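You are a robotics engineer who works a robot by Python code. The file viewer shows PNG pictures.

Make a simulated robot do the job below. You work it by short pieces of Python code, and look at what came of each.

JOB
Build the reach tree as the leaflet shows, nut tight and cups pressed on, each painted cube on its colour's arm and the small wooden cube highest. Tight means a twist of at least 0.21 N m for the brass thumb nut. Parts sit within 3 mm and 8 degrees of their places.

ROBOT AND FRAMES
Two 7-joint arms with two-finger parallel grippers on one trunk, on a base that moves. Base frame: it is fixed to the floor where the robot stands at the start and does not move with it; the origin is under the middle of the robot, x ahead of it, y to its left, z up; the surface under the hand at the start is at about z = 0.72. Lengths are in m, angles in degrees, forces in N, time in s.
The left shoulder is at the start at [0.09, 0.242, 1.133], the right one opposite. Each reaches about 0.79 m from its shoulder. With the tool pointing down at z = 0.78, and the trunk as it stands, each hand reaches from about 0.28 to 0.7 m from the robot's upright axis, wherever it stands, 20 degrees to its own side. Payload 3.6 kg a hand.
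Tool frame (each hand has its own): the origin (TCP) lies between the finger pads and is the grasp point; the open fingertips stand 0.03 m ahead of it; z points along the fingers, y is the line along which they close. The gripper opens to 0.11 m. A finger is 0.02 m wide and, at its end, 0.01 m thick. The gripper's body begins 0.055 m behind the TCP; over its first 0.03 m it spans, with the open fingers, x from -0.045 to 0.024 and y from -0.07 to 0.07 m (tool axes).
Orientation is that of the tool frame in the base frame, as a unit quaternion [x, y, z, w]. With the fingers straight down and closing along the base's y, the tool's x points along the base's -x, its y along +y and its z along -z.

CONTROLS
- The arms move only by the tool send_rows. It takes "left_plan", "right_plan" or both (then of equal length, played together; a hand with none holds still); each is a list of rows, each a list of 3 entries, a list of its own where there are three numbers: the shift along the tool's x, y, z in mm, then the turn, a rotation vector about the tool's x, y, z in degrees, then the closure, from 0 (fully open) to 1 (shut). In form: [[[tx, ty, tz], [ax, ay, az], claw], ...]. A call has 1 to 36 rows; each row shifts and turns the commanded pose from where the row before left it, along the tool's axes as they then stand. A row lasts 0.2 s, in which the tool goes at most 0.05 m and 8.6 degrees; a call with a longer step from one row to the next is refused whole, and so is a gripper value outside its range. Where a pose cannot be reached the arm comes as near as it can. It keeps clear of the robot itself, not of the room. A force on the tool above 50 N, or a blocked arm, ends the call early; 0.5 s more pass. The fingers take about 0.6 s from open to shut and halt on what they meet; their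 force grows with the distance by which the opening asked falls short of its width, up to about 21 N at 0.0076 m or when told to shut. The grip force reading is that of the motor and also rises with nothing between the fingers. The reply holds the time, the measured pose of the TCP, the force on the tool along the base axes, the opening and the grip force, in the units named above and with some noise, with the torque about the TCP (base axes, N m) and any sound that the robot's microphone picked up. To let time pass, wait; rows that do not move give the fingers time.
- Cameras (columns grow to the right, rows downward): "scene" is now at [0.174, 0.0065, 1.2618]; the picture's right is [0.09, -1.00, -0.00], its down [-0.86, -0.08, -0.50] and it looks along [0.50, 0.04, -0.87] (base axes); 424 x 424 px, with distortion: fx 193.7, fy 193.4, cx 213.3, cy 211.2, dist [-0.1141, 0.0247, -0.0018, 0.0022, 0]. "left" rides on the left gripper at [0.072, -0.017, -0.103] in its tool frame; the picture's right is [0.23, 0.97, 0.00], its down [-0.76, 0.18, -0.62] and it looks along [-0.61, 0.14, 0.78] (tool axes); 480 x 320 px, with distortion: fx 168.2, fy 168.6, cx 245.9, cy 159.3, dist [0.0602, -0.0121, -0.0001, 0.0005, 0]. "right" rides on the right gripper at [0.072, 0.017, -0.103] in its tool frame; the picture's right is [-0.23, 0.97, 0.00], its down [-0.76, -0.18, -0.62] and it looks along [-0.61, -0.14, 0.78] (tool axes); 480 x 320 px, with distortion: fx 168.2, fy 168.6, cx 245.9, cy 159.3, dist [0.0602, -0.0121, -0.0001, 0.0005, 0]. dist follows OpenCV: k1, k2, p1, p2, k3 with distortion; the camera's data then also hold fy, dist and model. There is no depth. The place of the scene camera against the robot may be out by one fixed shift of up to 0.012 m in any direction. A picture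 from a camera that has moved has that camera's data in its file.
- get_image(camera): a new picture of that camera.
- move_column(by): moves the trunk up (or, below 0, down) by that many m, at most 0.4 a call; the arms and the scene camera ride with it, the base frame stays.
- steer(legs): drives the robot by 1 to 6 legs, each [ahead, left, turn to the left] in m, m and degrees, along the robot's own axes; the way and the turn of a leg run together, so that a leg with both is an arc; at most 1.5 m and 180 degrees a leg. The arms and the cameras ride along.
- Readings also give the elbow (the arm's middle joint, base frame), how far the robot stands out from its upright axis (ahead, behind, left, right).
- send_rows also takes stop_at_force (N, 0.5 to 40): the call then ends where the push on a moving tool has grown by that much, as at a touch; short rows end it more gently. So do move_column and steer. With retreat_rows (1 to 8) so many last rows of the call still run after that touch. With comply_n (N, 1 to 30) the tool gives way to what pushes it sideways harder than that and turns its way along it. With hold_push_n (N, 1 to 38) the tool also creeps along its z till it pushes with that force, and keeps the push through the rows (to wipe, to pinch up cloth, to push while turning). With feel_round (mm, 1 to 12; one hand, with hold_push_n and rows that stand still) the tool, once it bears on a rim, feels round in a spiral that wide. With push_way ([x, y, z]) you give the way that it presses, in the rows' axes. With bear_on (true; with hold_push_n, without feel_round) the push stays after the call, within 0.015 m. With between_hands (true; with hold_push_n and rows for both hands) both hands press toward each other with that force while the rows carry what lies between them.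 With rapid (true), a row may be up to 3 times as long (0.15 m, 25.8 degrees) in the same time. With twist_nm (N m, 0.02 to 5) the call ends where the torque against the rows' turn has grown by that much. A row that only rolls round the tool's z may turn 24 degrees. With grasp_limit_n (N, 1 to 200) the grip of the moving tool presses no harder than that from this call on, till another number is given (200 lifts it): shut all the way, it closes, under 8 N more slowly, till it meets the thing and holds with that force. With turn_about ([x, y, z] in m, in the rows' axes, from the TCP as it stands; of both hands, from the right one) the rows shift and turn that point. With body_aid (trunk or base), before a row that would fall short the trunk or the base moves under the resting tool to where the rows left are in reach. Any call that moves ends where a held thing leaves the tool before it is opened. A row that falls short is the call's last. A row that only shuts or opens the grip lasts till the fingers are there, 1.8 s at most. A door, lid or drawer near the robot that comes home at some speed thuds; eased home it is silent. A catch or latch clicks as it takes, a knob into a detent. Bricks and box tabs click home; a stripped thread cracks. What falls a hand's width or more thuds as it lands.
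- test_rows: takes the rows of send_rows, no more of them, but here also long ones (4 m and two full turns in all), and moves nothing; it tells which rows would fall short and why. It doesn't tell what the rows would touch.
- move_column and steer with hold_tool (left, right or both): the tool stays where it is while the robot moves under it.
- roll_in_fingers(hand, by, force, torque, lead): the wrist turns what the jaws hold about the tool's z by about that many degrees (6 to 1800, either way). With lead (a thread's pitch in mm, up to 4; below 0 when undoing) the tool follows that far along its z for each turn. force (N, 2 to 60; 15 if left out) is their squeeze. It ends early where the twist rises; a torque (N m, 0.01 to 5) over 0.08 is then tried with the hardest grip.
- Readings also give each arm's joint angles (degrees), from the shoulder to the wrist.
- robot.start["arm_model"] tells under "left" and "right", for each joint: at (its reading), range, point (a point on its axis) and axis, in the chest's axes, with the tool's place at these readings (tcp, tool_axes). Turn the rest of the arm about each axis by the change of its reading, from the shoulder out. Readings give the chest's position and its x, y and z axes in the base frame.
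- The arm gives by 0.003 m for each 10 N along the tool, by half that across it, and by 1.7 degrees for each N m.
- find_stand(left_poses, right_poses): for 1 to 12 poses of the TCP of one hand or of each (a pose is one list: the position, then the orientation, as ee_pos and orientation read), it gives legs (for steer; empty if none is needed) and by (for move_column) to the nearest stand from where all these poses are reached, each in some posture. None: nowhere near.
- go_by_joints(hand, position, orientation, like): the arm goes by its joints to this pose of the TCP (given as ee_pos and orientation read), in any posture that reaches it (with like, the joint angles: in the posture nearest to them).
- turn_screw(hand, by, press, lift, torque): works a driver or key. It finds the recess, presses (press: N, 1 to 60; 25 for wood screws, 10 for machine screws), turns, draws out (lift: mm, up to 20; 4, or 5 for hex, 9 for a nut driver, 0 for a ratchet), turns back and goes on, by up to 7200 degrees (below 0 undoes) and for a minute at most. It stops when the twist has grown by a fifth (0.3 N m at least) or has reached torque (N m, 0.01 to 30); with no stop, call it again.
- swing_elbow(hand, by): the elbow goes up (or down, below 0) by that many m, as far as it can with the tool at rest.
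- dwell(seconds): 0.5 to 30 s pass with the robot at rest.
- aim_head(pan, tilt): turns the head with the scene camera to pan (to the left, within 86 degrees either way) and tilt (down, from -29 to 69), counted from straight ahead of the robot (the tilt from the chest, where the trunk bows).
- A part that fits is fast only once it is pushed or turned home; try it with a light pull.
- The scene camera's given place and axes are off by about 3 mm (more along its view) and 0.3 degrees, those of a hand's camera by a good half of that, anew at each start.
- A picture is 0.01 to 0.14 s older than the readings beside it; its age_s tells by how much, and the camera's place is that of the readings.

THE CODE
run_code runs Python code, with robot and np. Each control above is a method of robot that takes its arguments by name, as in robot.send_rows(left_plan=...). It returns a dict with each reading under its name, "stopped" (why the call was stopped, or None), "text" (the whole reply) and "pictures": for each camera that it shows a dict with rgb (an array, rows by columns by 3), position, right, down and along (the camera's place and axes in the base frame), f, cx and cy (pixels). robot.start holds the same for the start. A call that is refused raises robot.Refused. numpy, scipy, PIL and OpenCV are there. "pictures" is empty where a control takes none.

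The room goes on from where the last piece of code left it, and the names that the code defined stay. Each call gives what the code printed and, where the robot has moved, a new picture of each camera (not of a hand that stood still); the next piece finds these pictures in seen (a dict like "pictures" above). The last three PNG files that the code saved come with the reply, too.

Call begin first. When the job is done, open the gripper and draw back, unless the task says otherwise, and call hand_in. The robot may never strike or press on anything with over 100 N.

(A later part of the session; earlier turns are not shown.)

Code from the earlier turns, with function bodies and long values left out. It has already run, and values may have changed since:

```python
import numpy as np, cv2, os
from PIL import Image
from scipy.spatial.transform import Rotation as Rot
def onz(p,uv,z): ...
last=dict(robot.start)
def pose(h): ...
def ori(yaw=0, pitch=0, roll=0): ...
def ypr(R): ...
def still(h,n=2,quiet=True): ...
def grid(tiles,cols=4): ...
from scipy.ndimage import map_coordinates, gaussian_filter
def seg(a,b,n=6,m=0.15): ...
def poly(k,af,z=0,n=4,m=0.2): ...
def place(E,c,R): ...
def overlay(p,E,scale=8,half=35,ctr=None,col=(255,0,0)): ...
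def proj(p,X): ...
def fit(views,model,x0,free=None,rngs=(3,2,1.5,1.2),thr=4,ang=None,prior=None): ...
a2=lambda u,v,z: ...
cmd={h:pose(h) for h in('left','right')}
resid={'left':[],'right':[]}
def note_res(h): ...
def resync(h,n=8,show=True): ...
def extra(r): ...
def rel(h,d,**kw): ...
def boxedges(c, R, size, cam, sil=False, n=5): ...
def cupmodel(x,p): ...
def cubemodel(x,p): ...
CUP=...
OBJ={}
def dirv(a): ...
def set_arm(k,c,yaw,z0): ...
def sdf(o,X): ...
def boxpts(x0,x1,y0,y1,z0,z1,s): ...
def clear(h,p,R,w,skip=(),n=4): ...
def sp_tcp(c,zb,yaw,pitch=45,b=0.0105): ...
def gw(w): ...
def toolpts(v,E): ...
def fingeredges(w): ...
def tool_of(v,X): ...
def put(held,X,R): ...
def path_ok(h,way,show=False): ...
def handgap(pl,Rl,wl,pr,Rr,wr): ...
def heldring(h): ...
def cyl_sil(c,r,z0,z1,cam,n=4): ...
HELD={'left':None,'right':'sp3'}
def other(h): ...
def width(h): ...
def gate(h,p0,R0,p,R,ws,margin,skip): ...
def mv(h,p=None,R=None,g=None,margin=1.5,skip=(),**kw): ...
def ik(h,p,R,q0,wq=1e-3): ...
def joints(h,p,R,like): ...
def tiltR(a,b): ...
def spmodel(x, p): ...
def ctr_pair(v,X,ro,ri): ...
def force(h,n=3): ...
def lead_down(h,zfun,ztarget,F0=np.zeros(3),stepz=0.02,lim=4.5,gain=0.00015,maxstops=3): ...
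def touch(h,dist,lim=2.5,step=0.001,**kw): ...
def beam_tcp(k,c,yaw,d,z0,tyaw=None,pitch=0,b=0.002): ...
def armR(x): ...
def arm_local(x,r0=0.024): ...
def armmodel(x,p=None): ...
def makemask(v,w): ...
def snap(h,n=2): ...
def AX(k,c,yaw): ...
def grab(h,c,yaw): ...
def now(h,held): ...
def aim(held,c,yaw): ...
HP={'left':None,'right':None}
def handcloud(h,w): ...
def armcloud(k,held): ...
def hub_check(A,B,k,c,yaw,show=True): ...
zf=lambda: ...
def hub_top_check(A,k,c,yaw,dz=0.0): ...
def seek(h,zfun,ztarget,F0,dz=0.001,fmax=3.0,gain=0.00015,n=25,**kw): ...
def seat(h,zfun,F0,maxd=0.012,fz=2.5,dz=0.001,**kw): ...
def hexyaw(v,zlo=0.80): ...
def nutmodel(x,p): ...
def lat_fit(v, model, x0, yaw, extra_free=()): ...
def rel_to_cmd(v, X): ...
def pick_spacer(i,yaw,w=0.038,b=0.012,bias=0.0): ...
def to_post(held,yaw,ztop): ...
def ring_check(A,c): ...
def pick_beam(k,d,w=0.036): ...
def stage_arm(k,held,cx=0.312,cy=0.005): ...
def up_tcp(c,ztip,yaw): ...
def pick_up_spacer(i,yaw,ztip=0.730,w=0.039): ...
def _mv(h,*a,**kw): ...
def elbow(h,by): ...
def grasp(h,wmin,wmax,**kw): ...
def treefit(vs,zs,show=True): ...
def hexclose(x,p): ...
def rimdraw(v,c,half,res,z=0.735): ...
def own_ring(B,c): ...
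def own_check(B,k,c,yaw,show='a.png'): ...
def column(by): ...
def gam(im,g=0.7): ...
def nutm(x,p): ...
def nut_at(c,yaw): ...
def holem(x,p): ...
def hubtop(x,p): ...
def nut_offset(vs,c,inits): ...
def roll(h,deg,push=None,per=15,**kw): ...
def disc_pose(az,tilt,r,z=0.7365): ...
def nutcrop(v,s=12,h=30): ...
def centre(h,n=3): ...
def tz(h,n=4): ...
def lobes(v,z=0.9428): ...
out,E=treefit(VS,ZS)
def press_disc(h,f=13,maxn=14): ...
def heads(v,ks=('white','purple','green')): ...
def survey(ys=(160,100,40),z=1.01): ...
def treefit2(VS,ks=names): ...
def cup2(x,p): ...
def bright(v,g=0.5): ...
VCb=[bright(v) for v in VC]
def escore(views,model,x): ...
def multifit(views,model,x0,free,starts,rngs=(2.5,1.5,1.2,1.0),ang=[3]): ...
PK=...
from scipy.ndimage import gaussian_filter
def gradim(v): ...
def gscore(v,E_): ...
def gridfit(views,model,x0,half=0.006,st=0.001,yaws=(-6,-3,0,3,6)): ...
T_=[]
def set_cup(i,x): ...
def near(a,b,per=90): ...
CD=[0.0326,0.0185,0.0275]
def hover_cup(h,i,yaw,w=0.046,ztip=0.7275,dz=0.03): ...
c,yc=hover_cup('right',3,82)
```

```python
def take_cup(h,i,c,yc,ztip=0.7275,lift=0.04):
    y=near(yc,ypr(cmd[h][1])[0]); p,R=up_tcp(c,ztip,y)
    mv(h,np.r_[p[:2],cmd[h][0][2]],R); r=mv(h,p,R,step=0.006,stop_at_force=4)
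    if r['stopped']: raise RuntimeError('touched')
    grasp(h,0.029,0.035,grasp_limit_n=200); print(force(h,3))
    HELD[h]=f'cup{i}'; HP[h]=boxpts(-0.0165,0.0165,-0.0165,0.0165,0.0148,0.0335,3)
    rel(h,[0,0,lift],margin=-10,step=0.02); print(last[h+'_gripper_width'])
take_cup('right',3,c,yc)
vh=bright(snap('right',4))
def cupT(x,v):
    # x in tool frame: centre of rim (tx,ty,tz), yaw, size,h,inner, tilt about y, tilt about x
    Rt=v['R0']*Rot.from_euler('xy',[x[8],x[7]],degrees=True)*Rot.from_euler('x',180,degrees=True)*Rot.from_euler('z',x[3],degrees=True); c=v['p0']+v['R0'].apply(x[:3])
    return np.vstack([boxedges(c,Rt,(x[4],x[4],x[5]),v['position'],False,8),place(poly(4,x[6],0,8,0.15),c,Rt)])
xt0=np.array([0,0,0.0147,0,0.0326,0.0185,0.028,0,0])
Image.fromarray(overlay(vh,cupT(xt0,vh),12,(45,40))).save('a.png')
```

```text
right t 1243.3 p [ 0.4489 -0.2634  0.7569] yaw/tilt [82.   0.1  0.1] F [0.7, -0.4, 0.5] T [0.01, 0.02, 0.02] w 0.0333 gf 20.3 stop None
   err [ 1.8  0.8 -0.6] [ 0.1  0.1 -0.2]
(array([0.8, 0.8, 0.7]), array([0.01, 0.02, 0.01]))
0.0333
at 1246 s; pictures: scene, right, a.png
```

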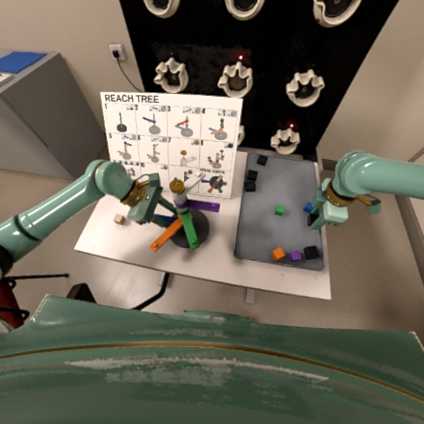

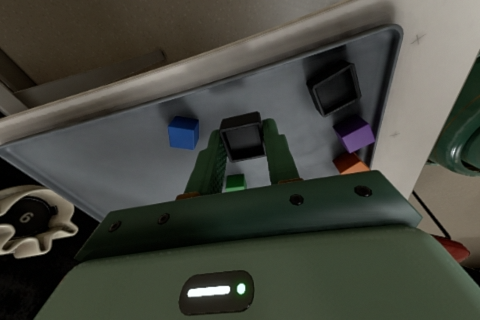

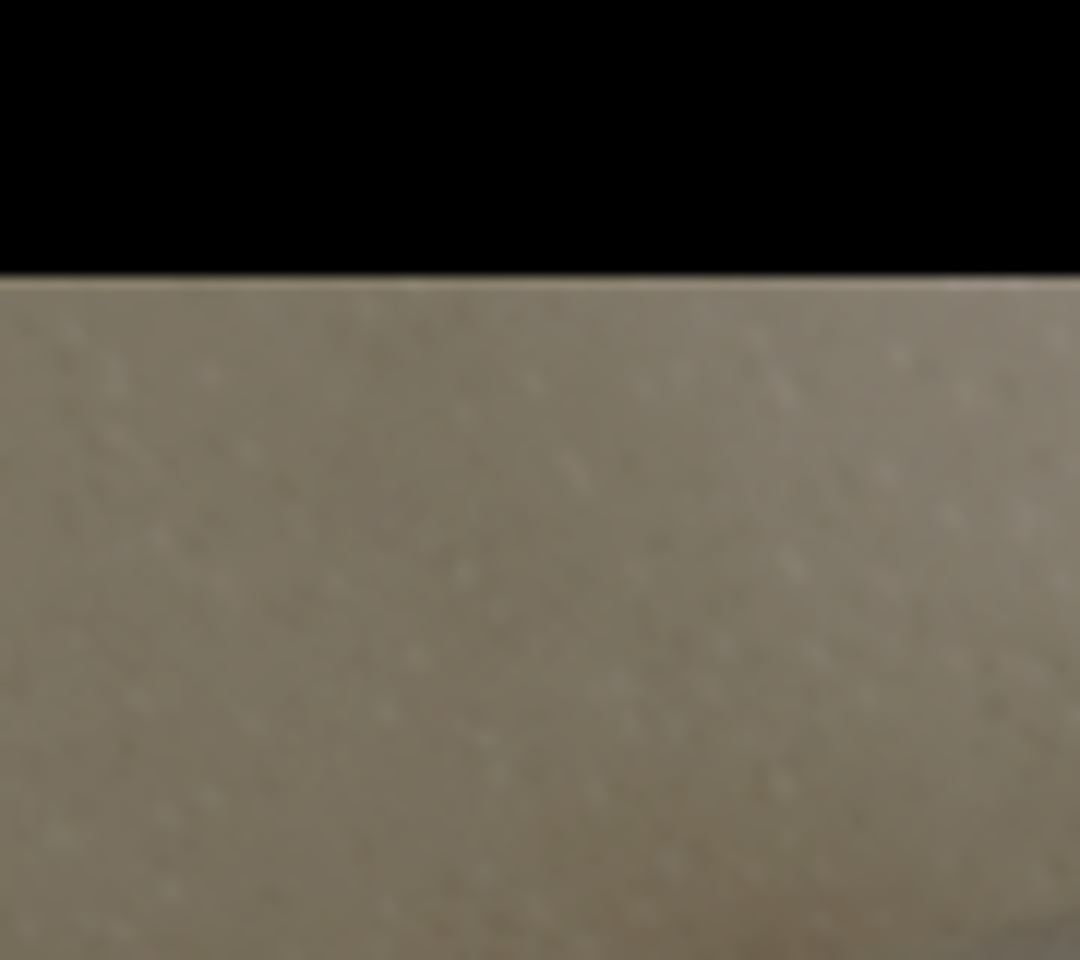

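```python
CUPPTS=boxpts(-0.017,0.017,-0.017,0.017,0.0148,0.0335,0.004); HP['right']=CUPPTS
xt0=np.array([0,0,0.0147,0,0.034,0.0185,0.029,0,0])
vh['mask']=None
def tctr(v): return v['p0']+v['R0'].apply([0,0,0.022])
xt,e,g=fit([vh],cupT,xt0,[0,1,3,5,6],rngs=(2,1.5,1,1),ang=[3,7,8]); print(np.round(xt,4),e,g)
Image.fromarray(np.hstack([overlay(vh,cupT(x,vh),12,(32,34),ctr=tctr(vh)) for x in (xt0,xt)])).save('a.png')
```

```text
[-0.0004 -0.0003  0.0147 -1.5778  0.034   0.0186  0.0285  0.      0.    ] 0.18670333504789127 0.6953125
at 1246 s; pictures: a.png
```

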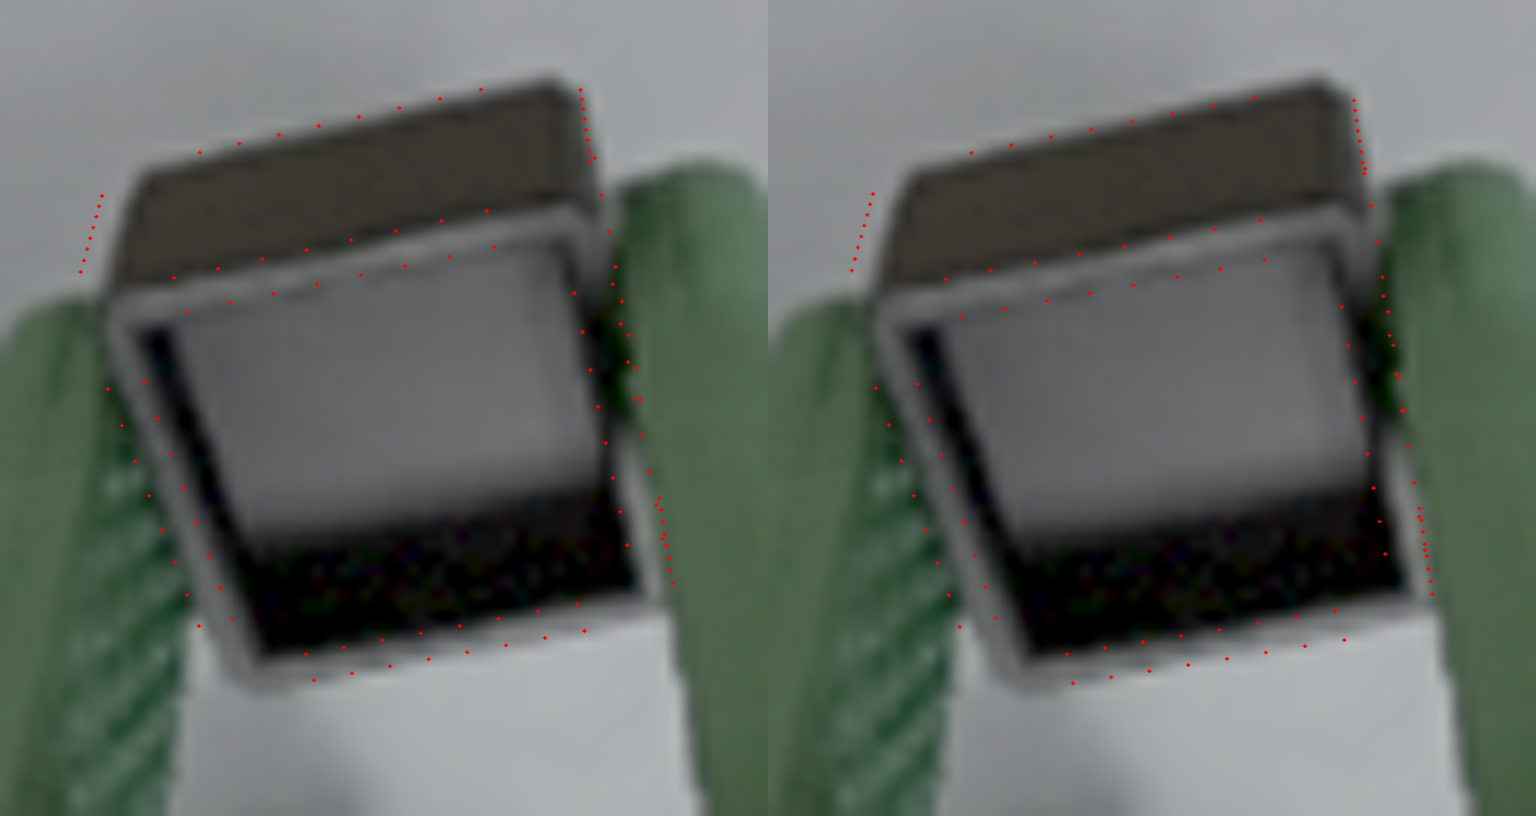

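```python
def cupframe(x,v):
    Rt=v['R0']*Rot.from_euler('xy',[x[8],x[7]],degrees=True)*Rot.from_euler('z',x[3],degrees=True); return v['p0']+v['R0'].apply(x[:3]),Rt
def cupT(x,v):
    c,Rt=cupframe(x,v); s=x[4]/2
    return place(np.vstack([poly(4,x[4],0,8,0.15),poly(4,x[6],0,8,0.15),seg([s,-s,x[5]],[s,s,x[5]],8,0.15)]),c,Rt)
xt0=np.array([0,0.0005,0.0147,0,0.0328,0.0185,0.0285,0,0])
xt,e,g=fit([vh],cupT,xt0,[0,1,3,4,5,6],rngs=(1.2,1,1),ang=[3,7,8]); print(np.round(xt,4),e,g)
xt2,e,g=fit([vh],cupT,xt0,[0,1,4,5,6],rngs=(1.2,1,1),ang=[3,7,8]); print(np.round(xt2,4),e,g)
Image.fromarray(np.hstack([overlay(vh,cupT(x,vh),12,(32,34),ctr=tctr(vh)) for x in (xt,xt2)])).save('a.png')
```

```text
[-0.0001  0.0005  0.0147  0.662   0.0331  0.0189  0.0291  0.      0.    ] 0.21355089102455924 0.9444444444444444
[-0.0003  0.0006  0.0147  0.      0.0334  0.019   0.0285  0.      0.    ] 0.15756143927656888 0.9722222222222222
at 1246 s; pictures: a.png
```

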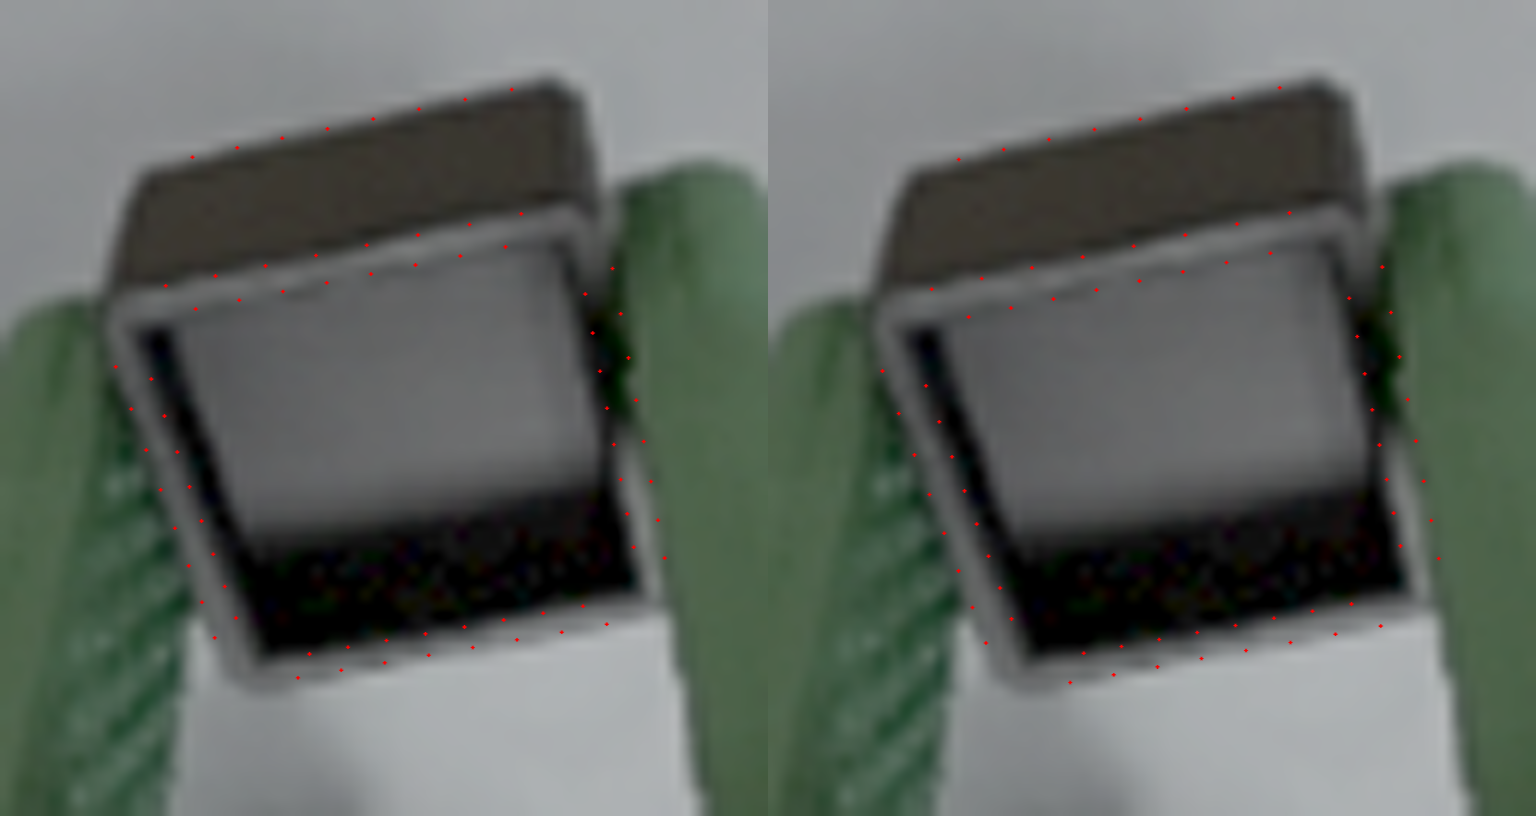

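```python
CD=[0.0333,0.019,0.0287]
INH={'right':np.array([-0.0002,0.0006,0.0147,0,*CD,0,0])}
def peg(k,x=None):
    x=out[k] if x is None else x; return x[:3]+armR(x)@np.array([x[6],0,-x[9]])
def cup_tcp(h,P,yaw,gap):
    R=ori(yaw,0); t=INH[h]; return np.array(P)+[0,0,gap]-R.apply([t[0],t[1],t[2]+t[5]]),R
def cupmask(v):
    h=v['hand']; t=INH[h]; m=makemask(v,0.0335).astype(np.uint8)
    uv=proj(v,v['p0']+v['R0'].apply(boxpts(t[0]-0.0178,t[0]+0.0178,t[1]-0.0178,t[1]+0.0178,t[2]-0.001,t[2]+t[5]+0.001,1))); cv2.fillConvexPoly(m,cv2.convexHull(np.round(uv).astype(np.int32)),0)
    v['mask']=m>0; return v
k='purple'; yw=out[k][3]-180
p_,R_=cup_tcp('right',peg(k),yw,0.062)
mv('right',[0.44,-0.22,0.95]); mv('right',p_,R_); still('right',2); resync('right'); mv('right',p_,R_)
va=cupmask(snap('right',3)); print(last['right_joint angles'],resid['right'][-1][:3])
p_,R_=cup_tcp('right',peg(k),yw,0.02); mv('right',p_,R_,step=0.015)
vb=cupmask(snap('right',3)); print(resid['right'][-1][:3])
Image.fromarray(np.hstack([gam(overlay(v,armmodel(out[k])[48:],10,(36,45),ctr=peg(k))) for v in (va,vb)])).save('a.png')
```

```text
resync right 8 [ 0.4  0.7 -0.4] [ 0.    0.01 -0.17]
[120.3, 7.5, -101.6, 103.7, 133.8, -92.4, 34.1] [-0.0007 -0.     -0.    ]
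[-0.0005  0.0004  0.0003]
at 1254 s; pictures: scene, right, a.png
```

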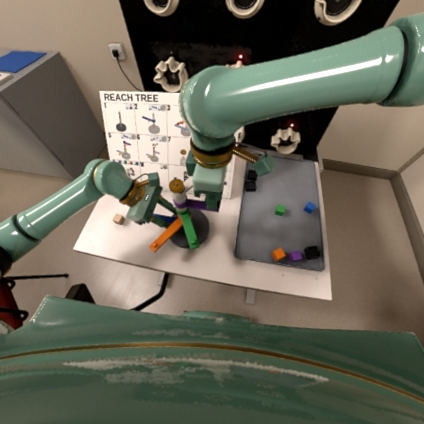

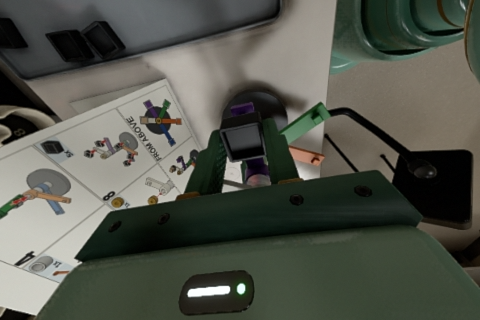

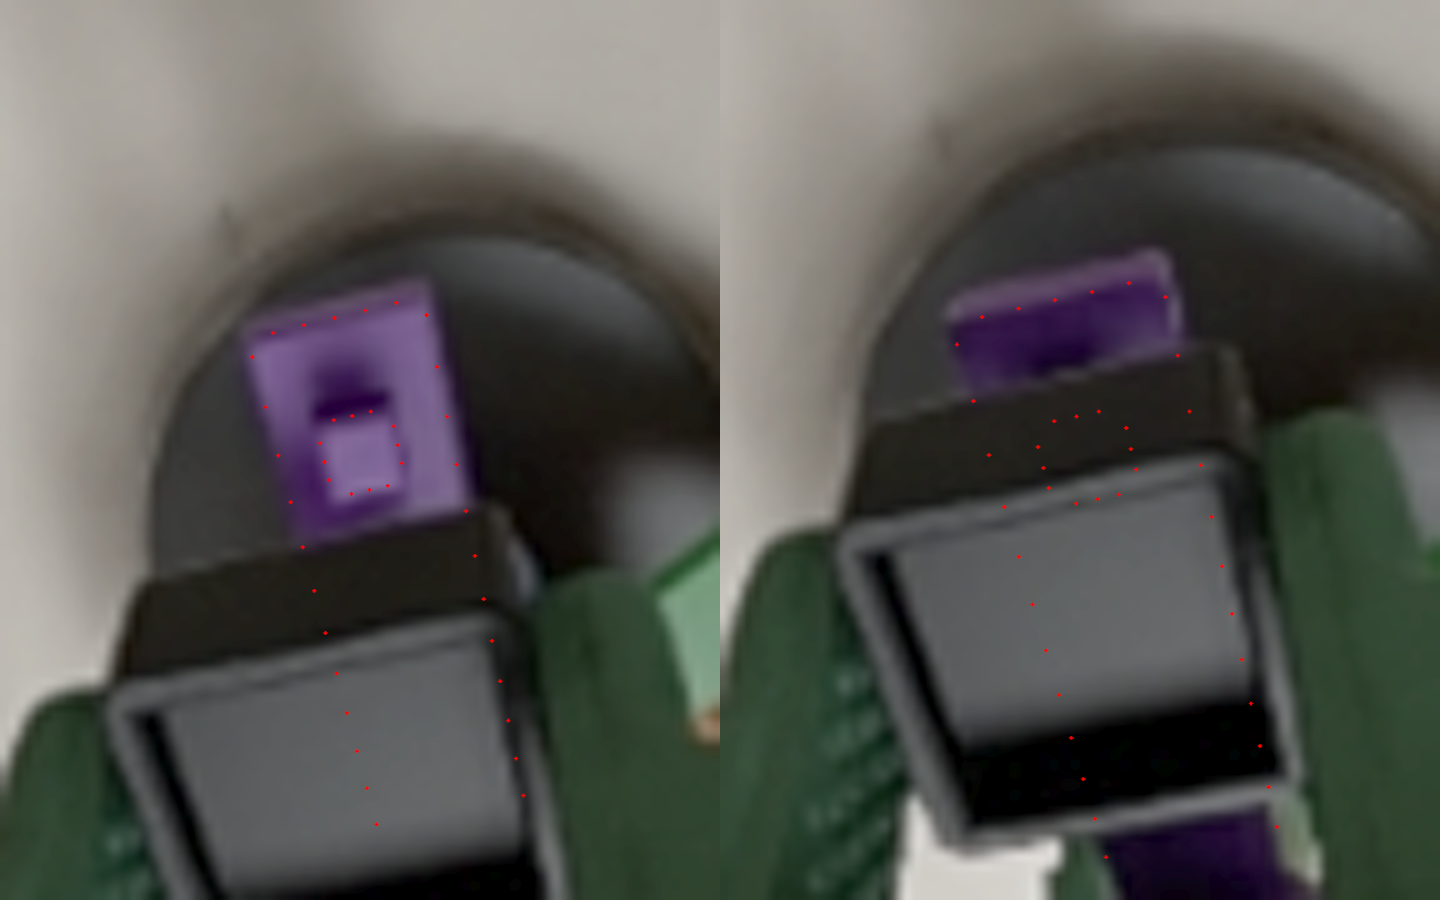

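```python
def endmodel(x,p=None):
    Ln,hw,zb,zp,ps,oh=x[6:12]
    E_=np.vstack([seg([Ln-0.02,hw,-zb],[Ln+oh,hw,-zb],16,0.03),seg([Ln-0.02,-hw,-zb],[Ln+oh,-hw,-zb],16,0.03),seg([Ln+oh,-hw,-zb],[Ln+oh,hw,-zb],8,0.15),place(poly(4,ps,0,4,0.25),[Ln,0,-zp],0)])
    return place(E_,x[:3],armR(x))
def peg_off(v,k):
    x0=out[k].copy(); x0[7]=0.011
    x,e,g=fit([v],endmodel,x0,[0,1,7],rngs=(2,1.5,1,1),ang=[3,4,5]); P=peg(k,x); t=INH[v['hand']]
    q=v['R0'].inv().apply(P-v['p0'])-[t[0],t[1],t[2]+t[5]]
    print('peg vs cup (tool mm)',np.round(q*1000,1),'hw',round(x[7]*1000,1),round(e,2),round(g,2),'cmd',np.round(rel_to_cmd(v,P),4)); return q,x
peg_off(va,k); peg_off(vb,k)
press_disc('left')
vb=cupmask(snap('right',3)); q,x=peg_off(vb,k)
```

```text
peg vs cup (tool mm) [-1.1 -0.1 62.6] hw 11.0 0.11 0.79 cmd [0.4073 0.0304 0.8803]
peg vs cup (tool mm) [-0.2  0.1 19.7] hw 11.4 0.12 0.23 cmd [0.407  0.0295 0.8812]
left t 1255.9 p [0.4183 0.1611 0.7672] yaw/tilt [ 84.9 -38.4   0. ] F [-0.6, -0.7, 2.2] T [-0.01, -0.05, -0.03] w 0.0437 gf 0.0 stop stopped in row 10 (left hand): the force on the tool changed by as much as was asked; the commanded pose now lies on the row's line, as far along as the tool got
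   err [-1.6 -2.6  0. ] [ 0.1  0.1 -0. ]
touch True [-1.2 -1.2  1.7] [-0.04  0.02  0.  ]
left t 1258.8 p [0.4187 0.1611 0.7672] yaw/tilt [ 84.8 -38.6   0.2] F [-1.2, 0.3, 10.2] T [-0.08, 0.09, 0.0] w 0.0437 gf 0.0 stop None
   err [-1.2 -2.6  4. ] [-0.1  0.2 -0.2]
left t 1259.9 p [0.4187 0.1612 0.7671] yaw/tilt [ 84.8 -38.9  -0. ] F [-2.1, -0.2, 13.7] T [-0.1, 0.11, 0.02] w 0.0437 gf 0.1 stop None
   err [-1.2 -2.5  5.5] [-0.4  0.1 -0. ]
left t 1260.9 p [0.4187 0.1613 0.7671] yaw/tilt [ 84.7 -39.    0. ] F [-1.8, 0.6, 16.7] T [-0.13, 0.2, -0.04] w 0.0437 gf 0.1 stop None
   err [-1.2 -2.4  6.2] [-0.5  0.1 -0.2]
press left [-2.5  0.7 16.3] [-0.14  0.11 -0.02] [0.4187 0.1613 0.7671]
peg vs cup (tool mm) [-0.6 -0.1 20.4] hw 11.2 0.12 0.25 cmd [0.4072 0.0298 0.8805]
at 1263 s; pictures: scene, left
```

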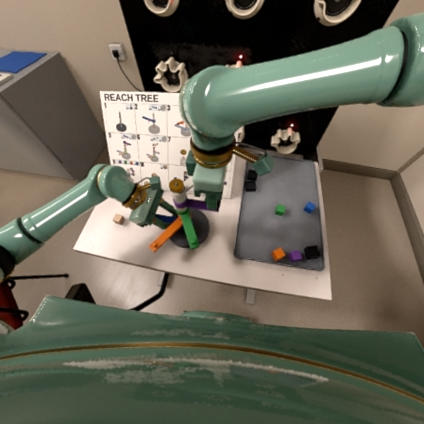

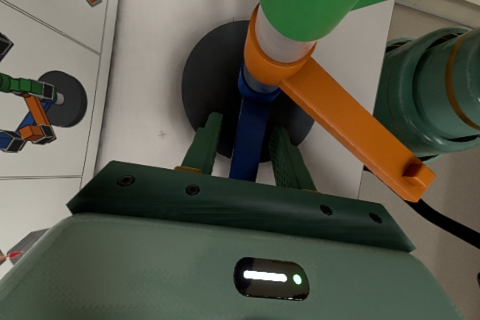

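```python
def gapz(h,k):
    t=INH[h]; return (cmd[h][0]+cmd[h][1].apply([t[0],t[1],t[2]+t[5]]))[2]-peg(k)[2]
rel('right',cmd['right'][1].apply([-0.0006,0,0])+[0,0,-0.016],margin=-10,step=0.008)
v=cupmask(snap('right',2)); F0,T0=force('right',5); print(F0,T0)
def stepdown(h,k,F0,fmax,dz=0.001,n=16,gmin=-0.012):
    for i in range(n):
        r=rel(h,[0,0,-dz],margin=-20,quiet=True); snd=[l for l in r['text'].split('\n') if 'sound' in l or 'click' in l]
        F,T=force(h,3); snd+=[l for l in last['text'].split('\n') if 'sound' in l or 'click' in l]; d=F-F0
        print(round(gapz(h,k)*1000,1),round(pose(h)[0][2],4),np.round(cmd[h][1].inv().apply(d)*[1,1,-1],1),T,last[h+'_gripper_width'],snd)
        if d[2]>fmax or snd or gapz(h,k)<gmin: break
stepdown('right',k,F0,4)
v2=cupmask(snap('right',2))
Image.fromarray(np.hstack([gam(overlay(u,armmodel(out[k])[48:],10,(36,45),ctr=peg(k))) for u in (v,v2)])).save('a.png')
```

```text
[ 0.2 -0.1  0.4] [ 0.   -0.02  0.01]
3.0 0.9182 [ 0.1  0.1 -0.6] [-0.01 -0.01  0.04] 0.0333 []
2.0 0.9172 [ 0.4  0.3 -0.6] [0.01 0.   0.01] 0.0333 []
1.0 0.9152 [ 0.   0.2 -0.2] [-0.03 -0.01  0.03] 0.0333 []
0.0 0.915 [2.5 1.  1.4] [-0.11  0.05 -0.02] 0.0333 []
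-1.0 0.9154 [ 2.  -0.5  3.4] [-0.05  0.    0.02] 0.0333 []
-2.0 0.9129 [ 2.7 -0.8 -0.2] [-0.08 -0.02 -0.06] 0.0333 []
-3.0 0.9123 [ 2.1 -0.8 -0.4] [-0.09 -0.04 -0.02] 0.0333 []
-4.0 0.9097 [4.2 1.  0.1] [-0.09  0.01 -0.03] 0.0333 []
-5.0 0.9096 [ 3.8 -0.6  0.2] [-0.06 -0.02 -0.04] 0.0333 []
   >> heard: snap
-6.0 0.9096 [2.9 1.7 2.7] [0.   0.03 0.03] 0.0333 []
-7.0 0.9095 [5.2 1.7 7.7] [0.09 0.05 0.1 ] 0.0333 []
at 1279 s; pictures: scene, right, a.png
```

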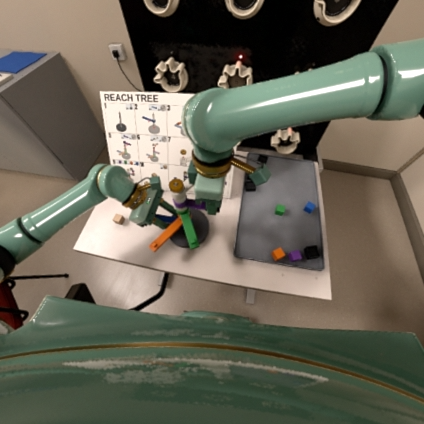

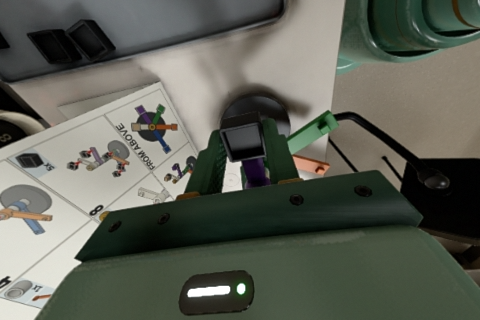

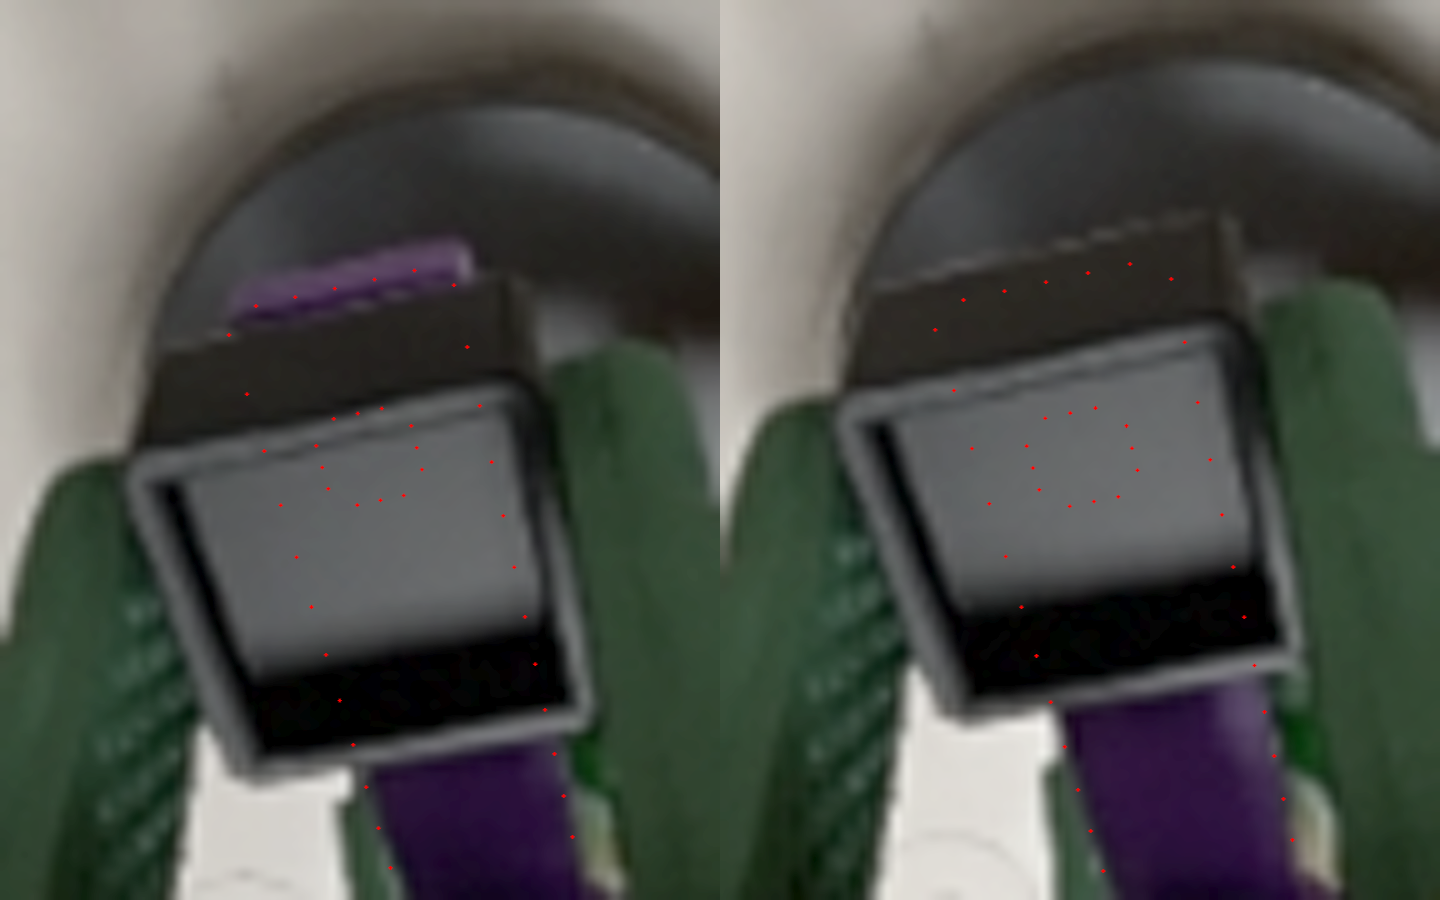

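```python
def stepdown(h,k,F0,fmax,dz=0.001,n=16,gmin=-0.012,follow=0.0):
    heard=[]
    for i in range(n):
        r=rel(h,[0,0,-dz],margin=-20,quiet=True); snd=[l for l in r['text'].split('\n') if 'heard' in l]
        F,T=force(h,3); snd+=[l for l in last['text'].split('\n') if 'heard' in l]; d=F-F0; heard+=snd
        print(round(gapz(h,k)*1000,1),round(pose(h)[0][2],4),np.round(cmd[h][1].inv().apply(d)*[1,1,-1],1),T,last[h+'_gripper_width'],snd)
        if (dz>0 and (d[2]>fmax or gapz(h,k)<gmin)) or (dz<0 and d[2]<fmax): break
        if follow and np.linalg.norm(d[:2])>1.6: rel(h,[*np.clip(d[:2]*follow,-0.0004,0.0004),0],margin=-20,quiet=True)
    return heard
rel('right',cmd['right'][1].apply([0.0006,0.0002,0]),margin=-20)
stepdown('right',k,F0,10,n=2); print('pull')
stepdown('right',k,F0,-2.5,dz=-0.001,n=9)
v3=cupmask(snap('right',2))
Image.fromarray(np.hstack([gam(overlay(u,armmodel(out[k])[48:],10,(36,45),ctr=peg(k))) for u in (v2,v3)])).save('a.png')
```

```text
-8.0 0.9097 [1.9 0.4 7.1] [0.08 0.01 0.04] 0.0333 []
right t 1280.7 p [0.4058 0.0295 0.9097] yaw/tilt [85.9  0.1 -0.1] F [-2.2, -5.9, 9.1] T [0.12, 0.05, 0.0] w 0.0333 gf 21.4 stop None
   err [-1.7  0.4  4.1] [ 0.1 -0.1  0.1]
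-9.0 0.9096 [5.2 1.4 9.9] [0.09 0.05 0.05] 0.0333 []
pull
-8.0 0.9097 [5.4 0.7 6.3] [0.07 0.04 0.05] 0.0333 []
-7.0 0.9097 [4.1 1.  6.2] [ 0.04  0.03 -0.03] 0.0333 []
-6.0 0.9098 [ 3.7 -0.2  4.6] [ 0.06  0.01 -0.03] 0.0333 []
-5.0 0.9099 [ 3.4 -0.4  3.3] [-0.01  0.01 -0.07] 0.0333 []
-4.0 0.91 [ 0.5  1.6 -0.7] [-0.02  0.03  0.04] 0.0333 []
-3.0 0.9101 [-0.1  0.1 -3.2] [-0.01 -0.04  0.  ] 0.0333 []
at 1288 s; pictures: scene, a.png
```

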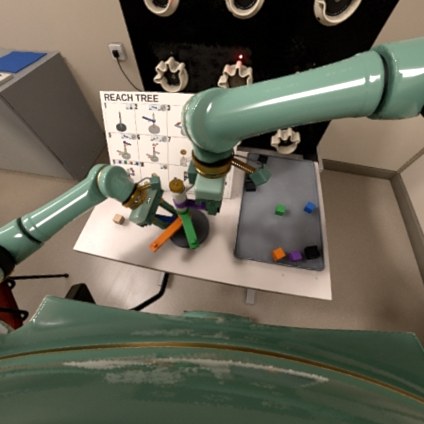

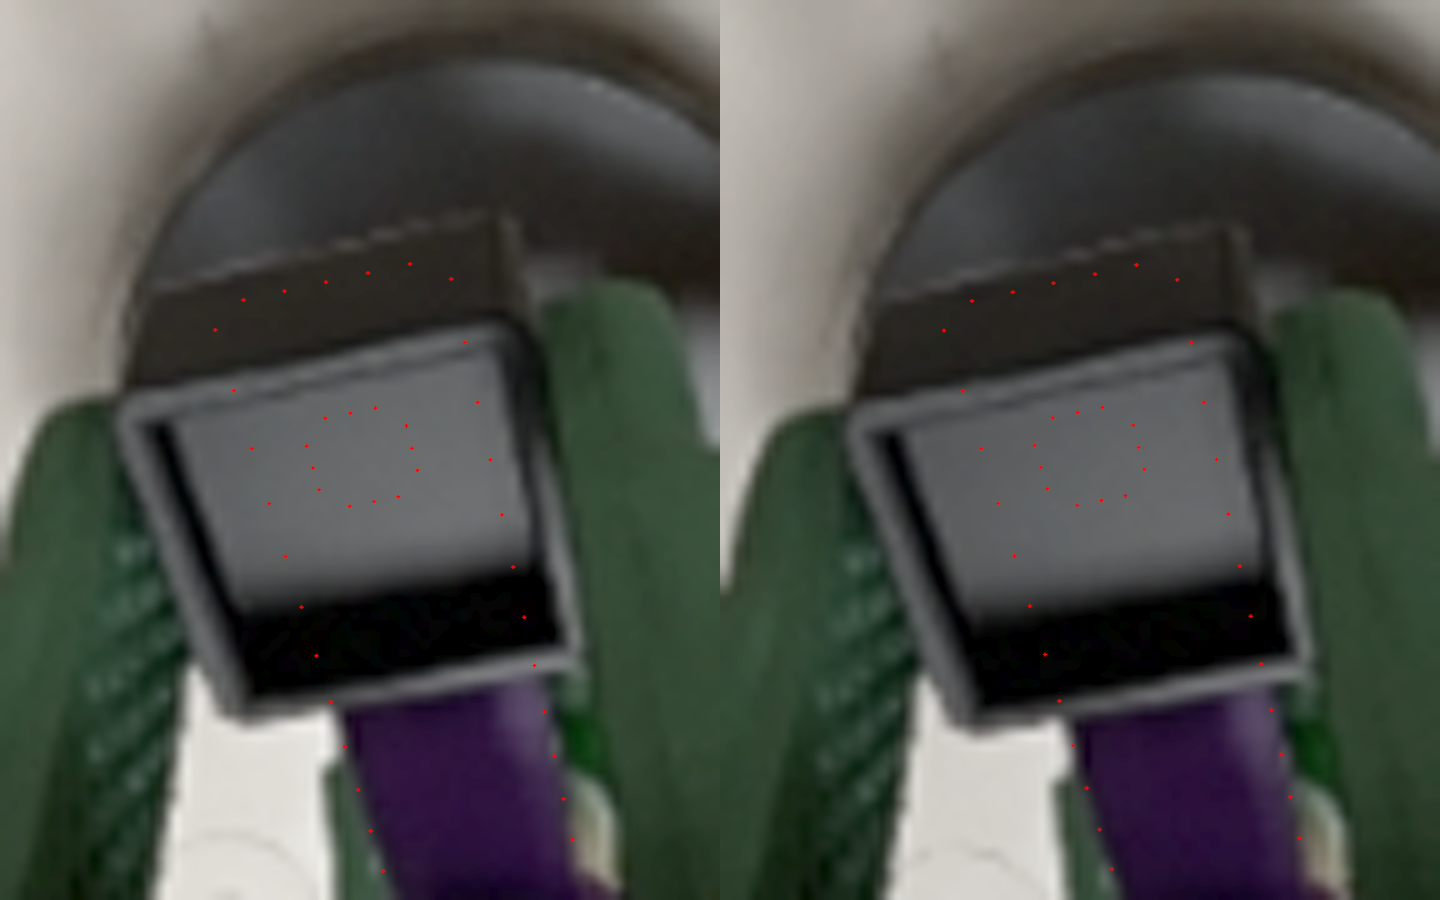

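```python
def letgo_cup(h,k,i,w=0.046,up=0.05):
    mv(h,g=gw(w),hold=2,margin=-20); HELD[h]=None; HP[h]=None
    P=peg(k); OBJ[f'cup{i}']=[('b',P[:2],out[k][3],0.017,0.017,P[2]-0.006,P[2]+0.0135)]
    rel(h,[0,0,up],margin=-10,step=0.015)
def check_cup(h,k):
    v=bright(snap(h,3),0.6); P=peg(k); x0=np.r_[P[:2],P[2]-0.0062+0.019,out[k][3],CD]
    m=lambda x,p: place(np.vstack([poly(4,x[4],0,8,0.15),poly(4,x[6],0,8,0.15)]),x[:3],x[3])
    x,e,g=fit([v],m,x0,[0,1,3],rngs=(1.5,1.2,1),ang=[3]); print('cup-peg',np.round((x[:2]-P[:2])*1000,1),'yaw',round(x[3]-out[k][3],1),round(e,2),round(g,2))
    Image.fromarray(overlay(v,np.vstack([m(x0,v),armmodel(out[k])[48:]]),8,(70,50),ctr=P)).save('a.png'); return v
rel('right',[0,0,-0.001],margin=-20)
letgo_cup('right',k,3); ONARM={'purple':3}
v=check_cup('right',k)
rel('left',[0,0,0.02],margin=-10,skip=('disc',),step=0.005); resync('left',2); print(force('left',3))
```

```text
cup-peg [-0.5  0.9] yaw 0.0 0.3 1.0
resync left 2 [-0.8 -1.2  3.2] [-0.27  0.08 -0.07]
(array([-0.2, -0.9, -0.1]), array([-0.02, -0.01, -0.02]))
at 1294 s; pictures: scene, right, left, a.png
```

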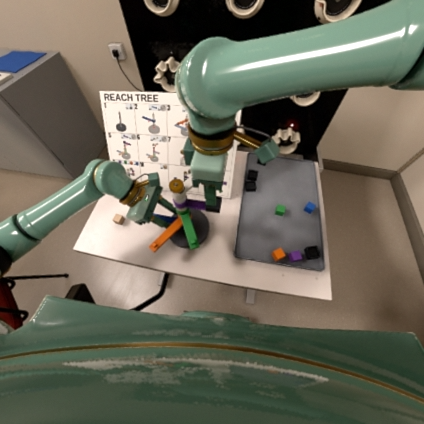

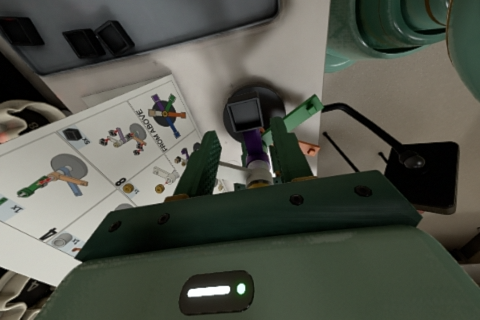

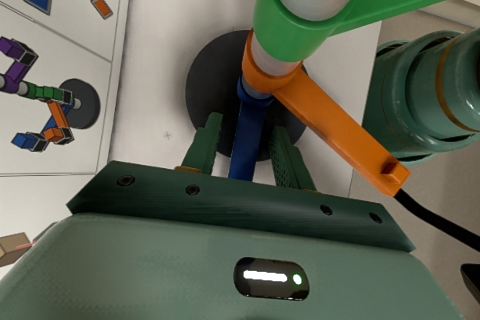

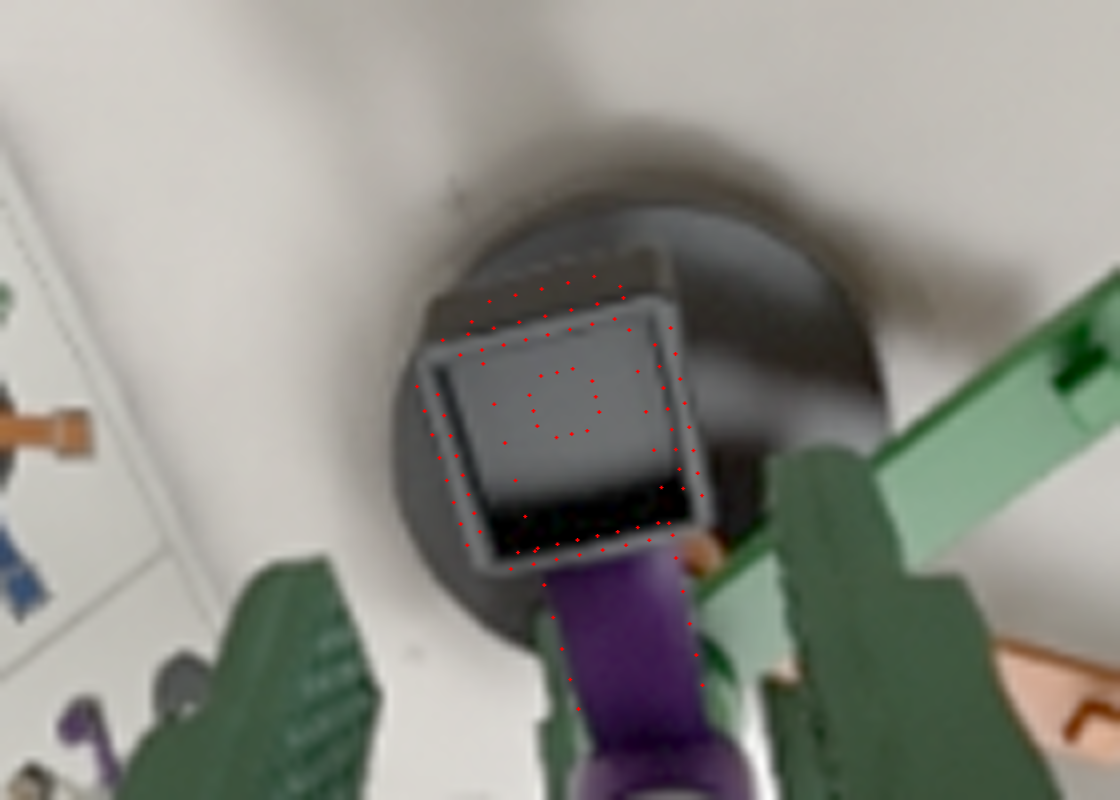

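```python
resid['left']=[]; still('left',1); note_res('left'); resync('left')
for y in (24.4,114.4,204.4):
    p_,R_=cup_tcp('right',peg('green'),y,0.07); p2,_=cup_tcp('right',peg('green'),y,-0.008)
    print(y,path_ok('right',[(np.array([0.36,0.0,1.0]),R_),(p_,R_),(p2,R_)],True),clear('right',p2,R_,0.046,('green',),3))
mv('right',[0.40,-0.02,0.98]); mv('right',[0.38,-0.22,0.93],ori(102,0)); mv('right',[0.365,-0.258,0.81])
CUP[4][2]=0.7428
c,yc=hover_cup('right',4,102)
```

```text
resync left 1 [ 0.4  1.3 -3. ] [ 0.24 -0.05  0.14]
24.4 True [(30.0, 'body', 'cup3'), (31.6, 'fing', 'cup3'), (33.2, 'body', 'white')]
114.4 True [(7.5, 'body', 'white'), (7.8, 'body', 'nut'), (15.0, 'body', 'post')]
204.4 True [(16.5, 'cam', 'nut'), (17.2, 'cam', 'post'), (30.9, 'body', 'cup3')]
yaw 102.5 [(3.7, 'fing', 'floor'), (6.5, 'fing', 'cup4'), (7.0, 'fing', 'table'), (8.4, 'fing', 'rim')]
resync right 8 [-0.8 -0.5 -0.5] [-0.13  0.01  0.13]
[ 0.3616 -0.2593  0.7428 10.8293  0.0333  0.019   0.0287] 4.86 0.29 0.6 cmd frame [ 0.3599 -0.2585  0.7418]
at 1301 s; pictures: scene, right, a.png
```

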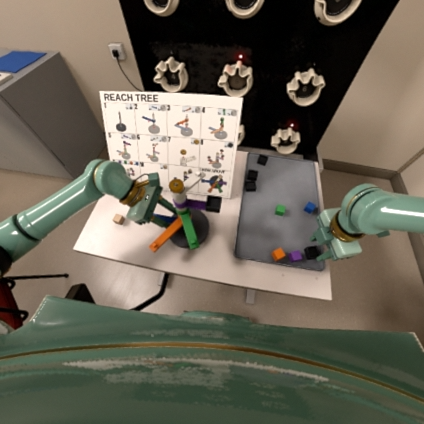

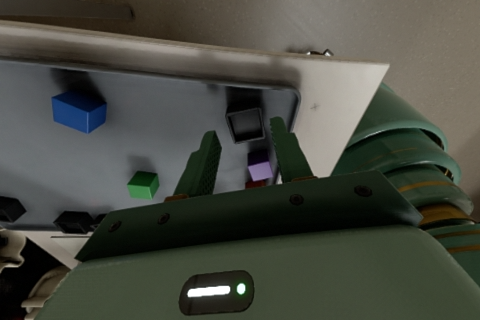

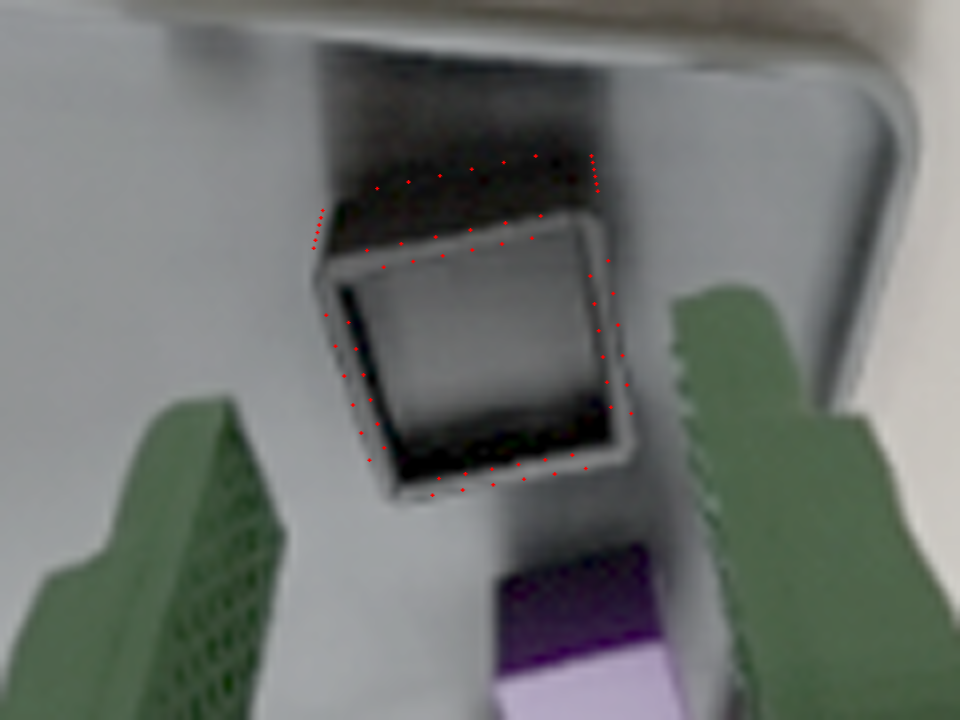

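```python
def take_cup(h,i,c,yc,ztip=0.7275,lift=0.04):
    y=near(yc,ypr(cmd[h][1])[0]); p,R=up_tcp(c,ztip,y)
    mv(h,np.r_[p[:2],cmd[h][0][2]],R); r=mv(h,p,R,step=0.006,stop_at_force=4)
    if r['stopped']: raise RuntimeError('touched')
    grasp(h,0.031,0.035,grasp_limit_n=200); print(force(h,3))
    HELD[h]=f'cup{i}'; HP[h]=CUPPTS
    rel(h,[0,0,lift],margin=-10,step=0.02); print(last[h+'_gripper_width'])
def inhand(h,tz=0.0147,name='b.png'):
    vh=bright(snap(h,4)); vh['mask']=None; x0=np.array([0,0.0005 if h=='right' else 0,tz,0,*CD,0,0]); best=None
    for dx in (-0.002,-0.001,0,0.001,0.002):
        for dy in (-0.0007,0,0.0007):
            x=x0.copy(); x[0]+=dx; x[1]+=dy; s=gscore(vh,cupT(x,vh))
            if best is None or s>best[0]: best=(s,x)
    xt,e,g=fit([vh],cupT,best[1],[0,1],rngs=(1.2,1,1),ang=[3,7,8]); xf,e2,g2=fit([vh],cupT,xt,[0,1,2,3],rngs=(1,1),ang=[3,7,8])
    print('in hand',np.round(xt[:3]*1000,1),round(e,2),round(g,2),'free',np.round(xf[:3]*1000,1),round(xf[3],1),round(e2,2)); INH[h]=xt
    Image.fromarray(overlay(vh,cupT(xt,vh),12,(32,34),ctr=tctr(vh))).save(name)
take_cup('right',4,c,11.8); inhand('right')
k='green'; yw=out[k][3]-180
p_,R_=cup_tcp('right',peg(k),yw,0.062)
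mv('right',[0.38,-0.22,0.97]); mv('right',[0.34,-0.05,0.97],R_); mv('right',np.r_[p_[:2],0.97]); mv('right',p_,R_); still('right',2); resync('right',4); mv('right',p_,R_)
va=cupmask(snap('right',3)); print(last['right_joint angles'],resid['right'][-1][:3]); peg_off(va,k)
p_,R_=cup_tcp('right',peg(k),yw,0.02); mv('right',p_,R_,step=0.015)
vb=cupmask(snap('right',3)); print(resid['right'][-1][:3]); peg_off(vb,k)
Image.fromarray(np.hstack([gam(overlay(v,endmodel(out[k]),10,(36,45),ctr=peg(k))) for v in (va,vb)])).save('a.png')
```

```text
right t 1303.8 p [ 0.3601 -0.2599  0.759 ] yaw/tilt [102.    0.2   0.1] F [0.1, -0.4, 0.4] T [0.0, 0.02, 0.0] w 0.0334 gf 20.9 stop None
   err [ 0.2 -1.4  1.5] [0.1 0.2 0.2]
(array([0.5, 0.5, 0.1]), array([0.  , 0.02, 0.02]))
0.0334
in hand [ 0.9  0.6 14.7] 0.36 0.99 free [ 0.6  0.4 15.4] 0.6 0.3
right t 1312.2 p [0.3312 0.0697 0.9723] yaw/tilt [24.5 -0.2  0.2] F [-1.3, 0.2, -0.7] T [0.0, 0.01, 0.05] w 0.0334 gf 21.2 stop None
   err [3.7 0.1 2.3] [0.1 0.2 0.1]
resync right 4 [ 1.9 -0.5  2.3] [0.06 0.2  0.06]
[128.0, -5.1, -109.4, 110.7, 129.8, -73.1, 102.3] [-0.0002 -0.0003 -0.0001]
peg vs cup (tool mm) [-0.9 -0.3 62.2] hw 11.2 0.11 0.79 cmd [0.3274 0.0698 0.8434]
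[ 0.0008 -0.0002 -0.0007]
peg vs cup (tool mm) [ 1.4 -0.9 19.4] hw 11.2 0.07 0.25 cmd [0.3256 0.0683 0.8441]
at 1317 s; pictures: scene, right, b.png, a.png
```

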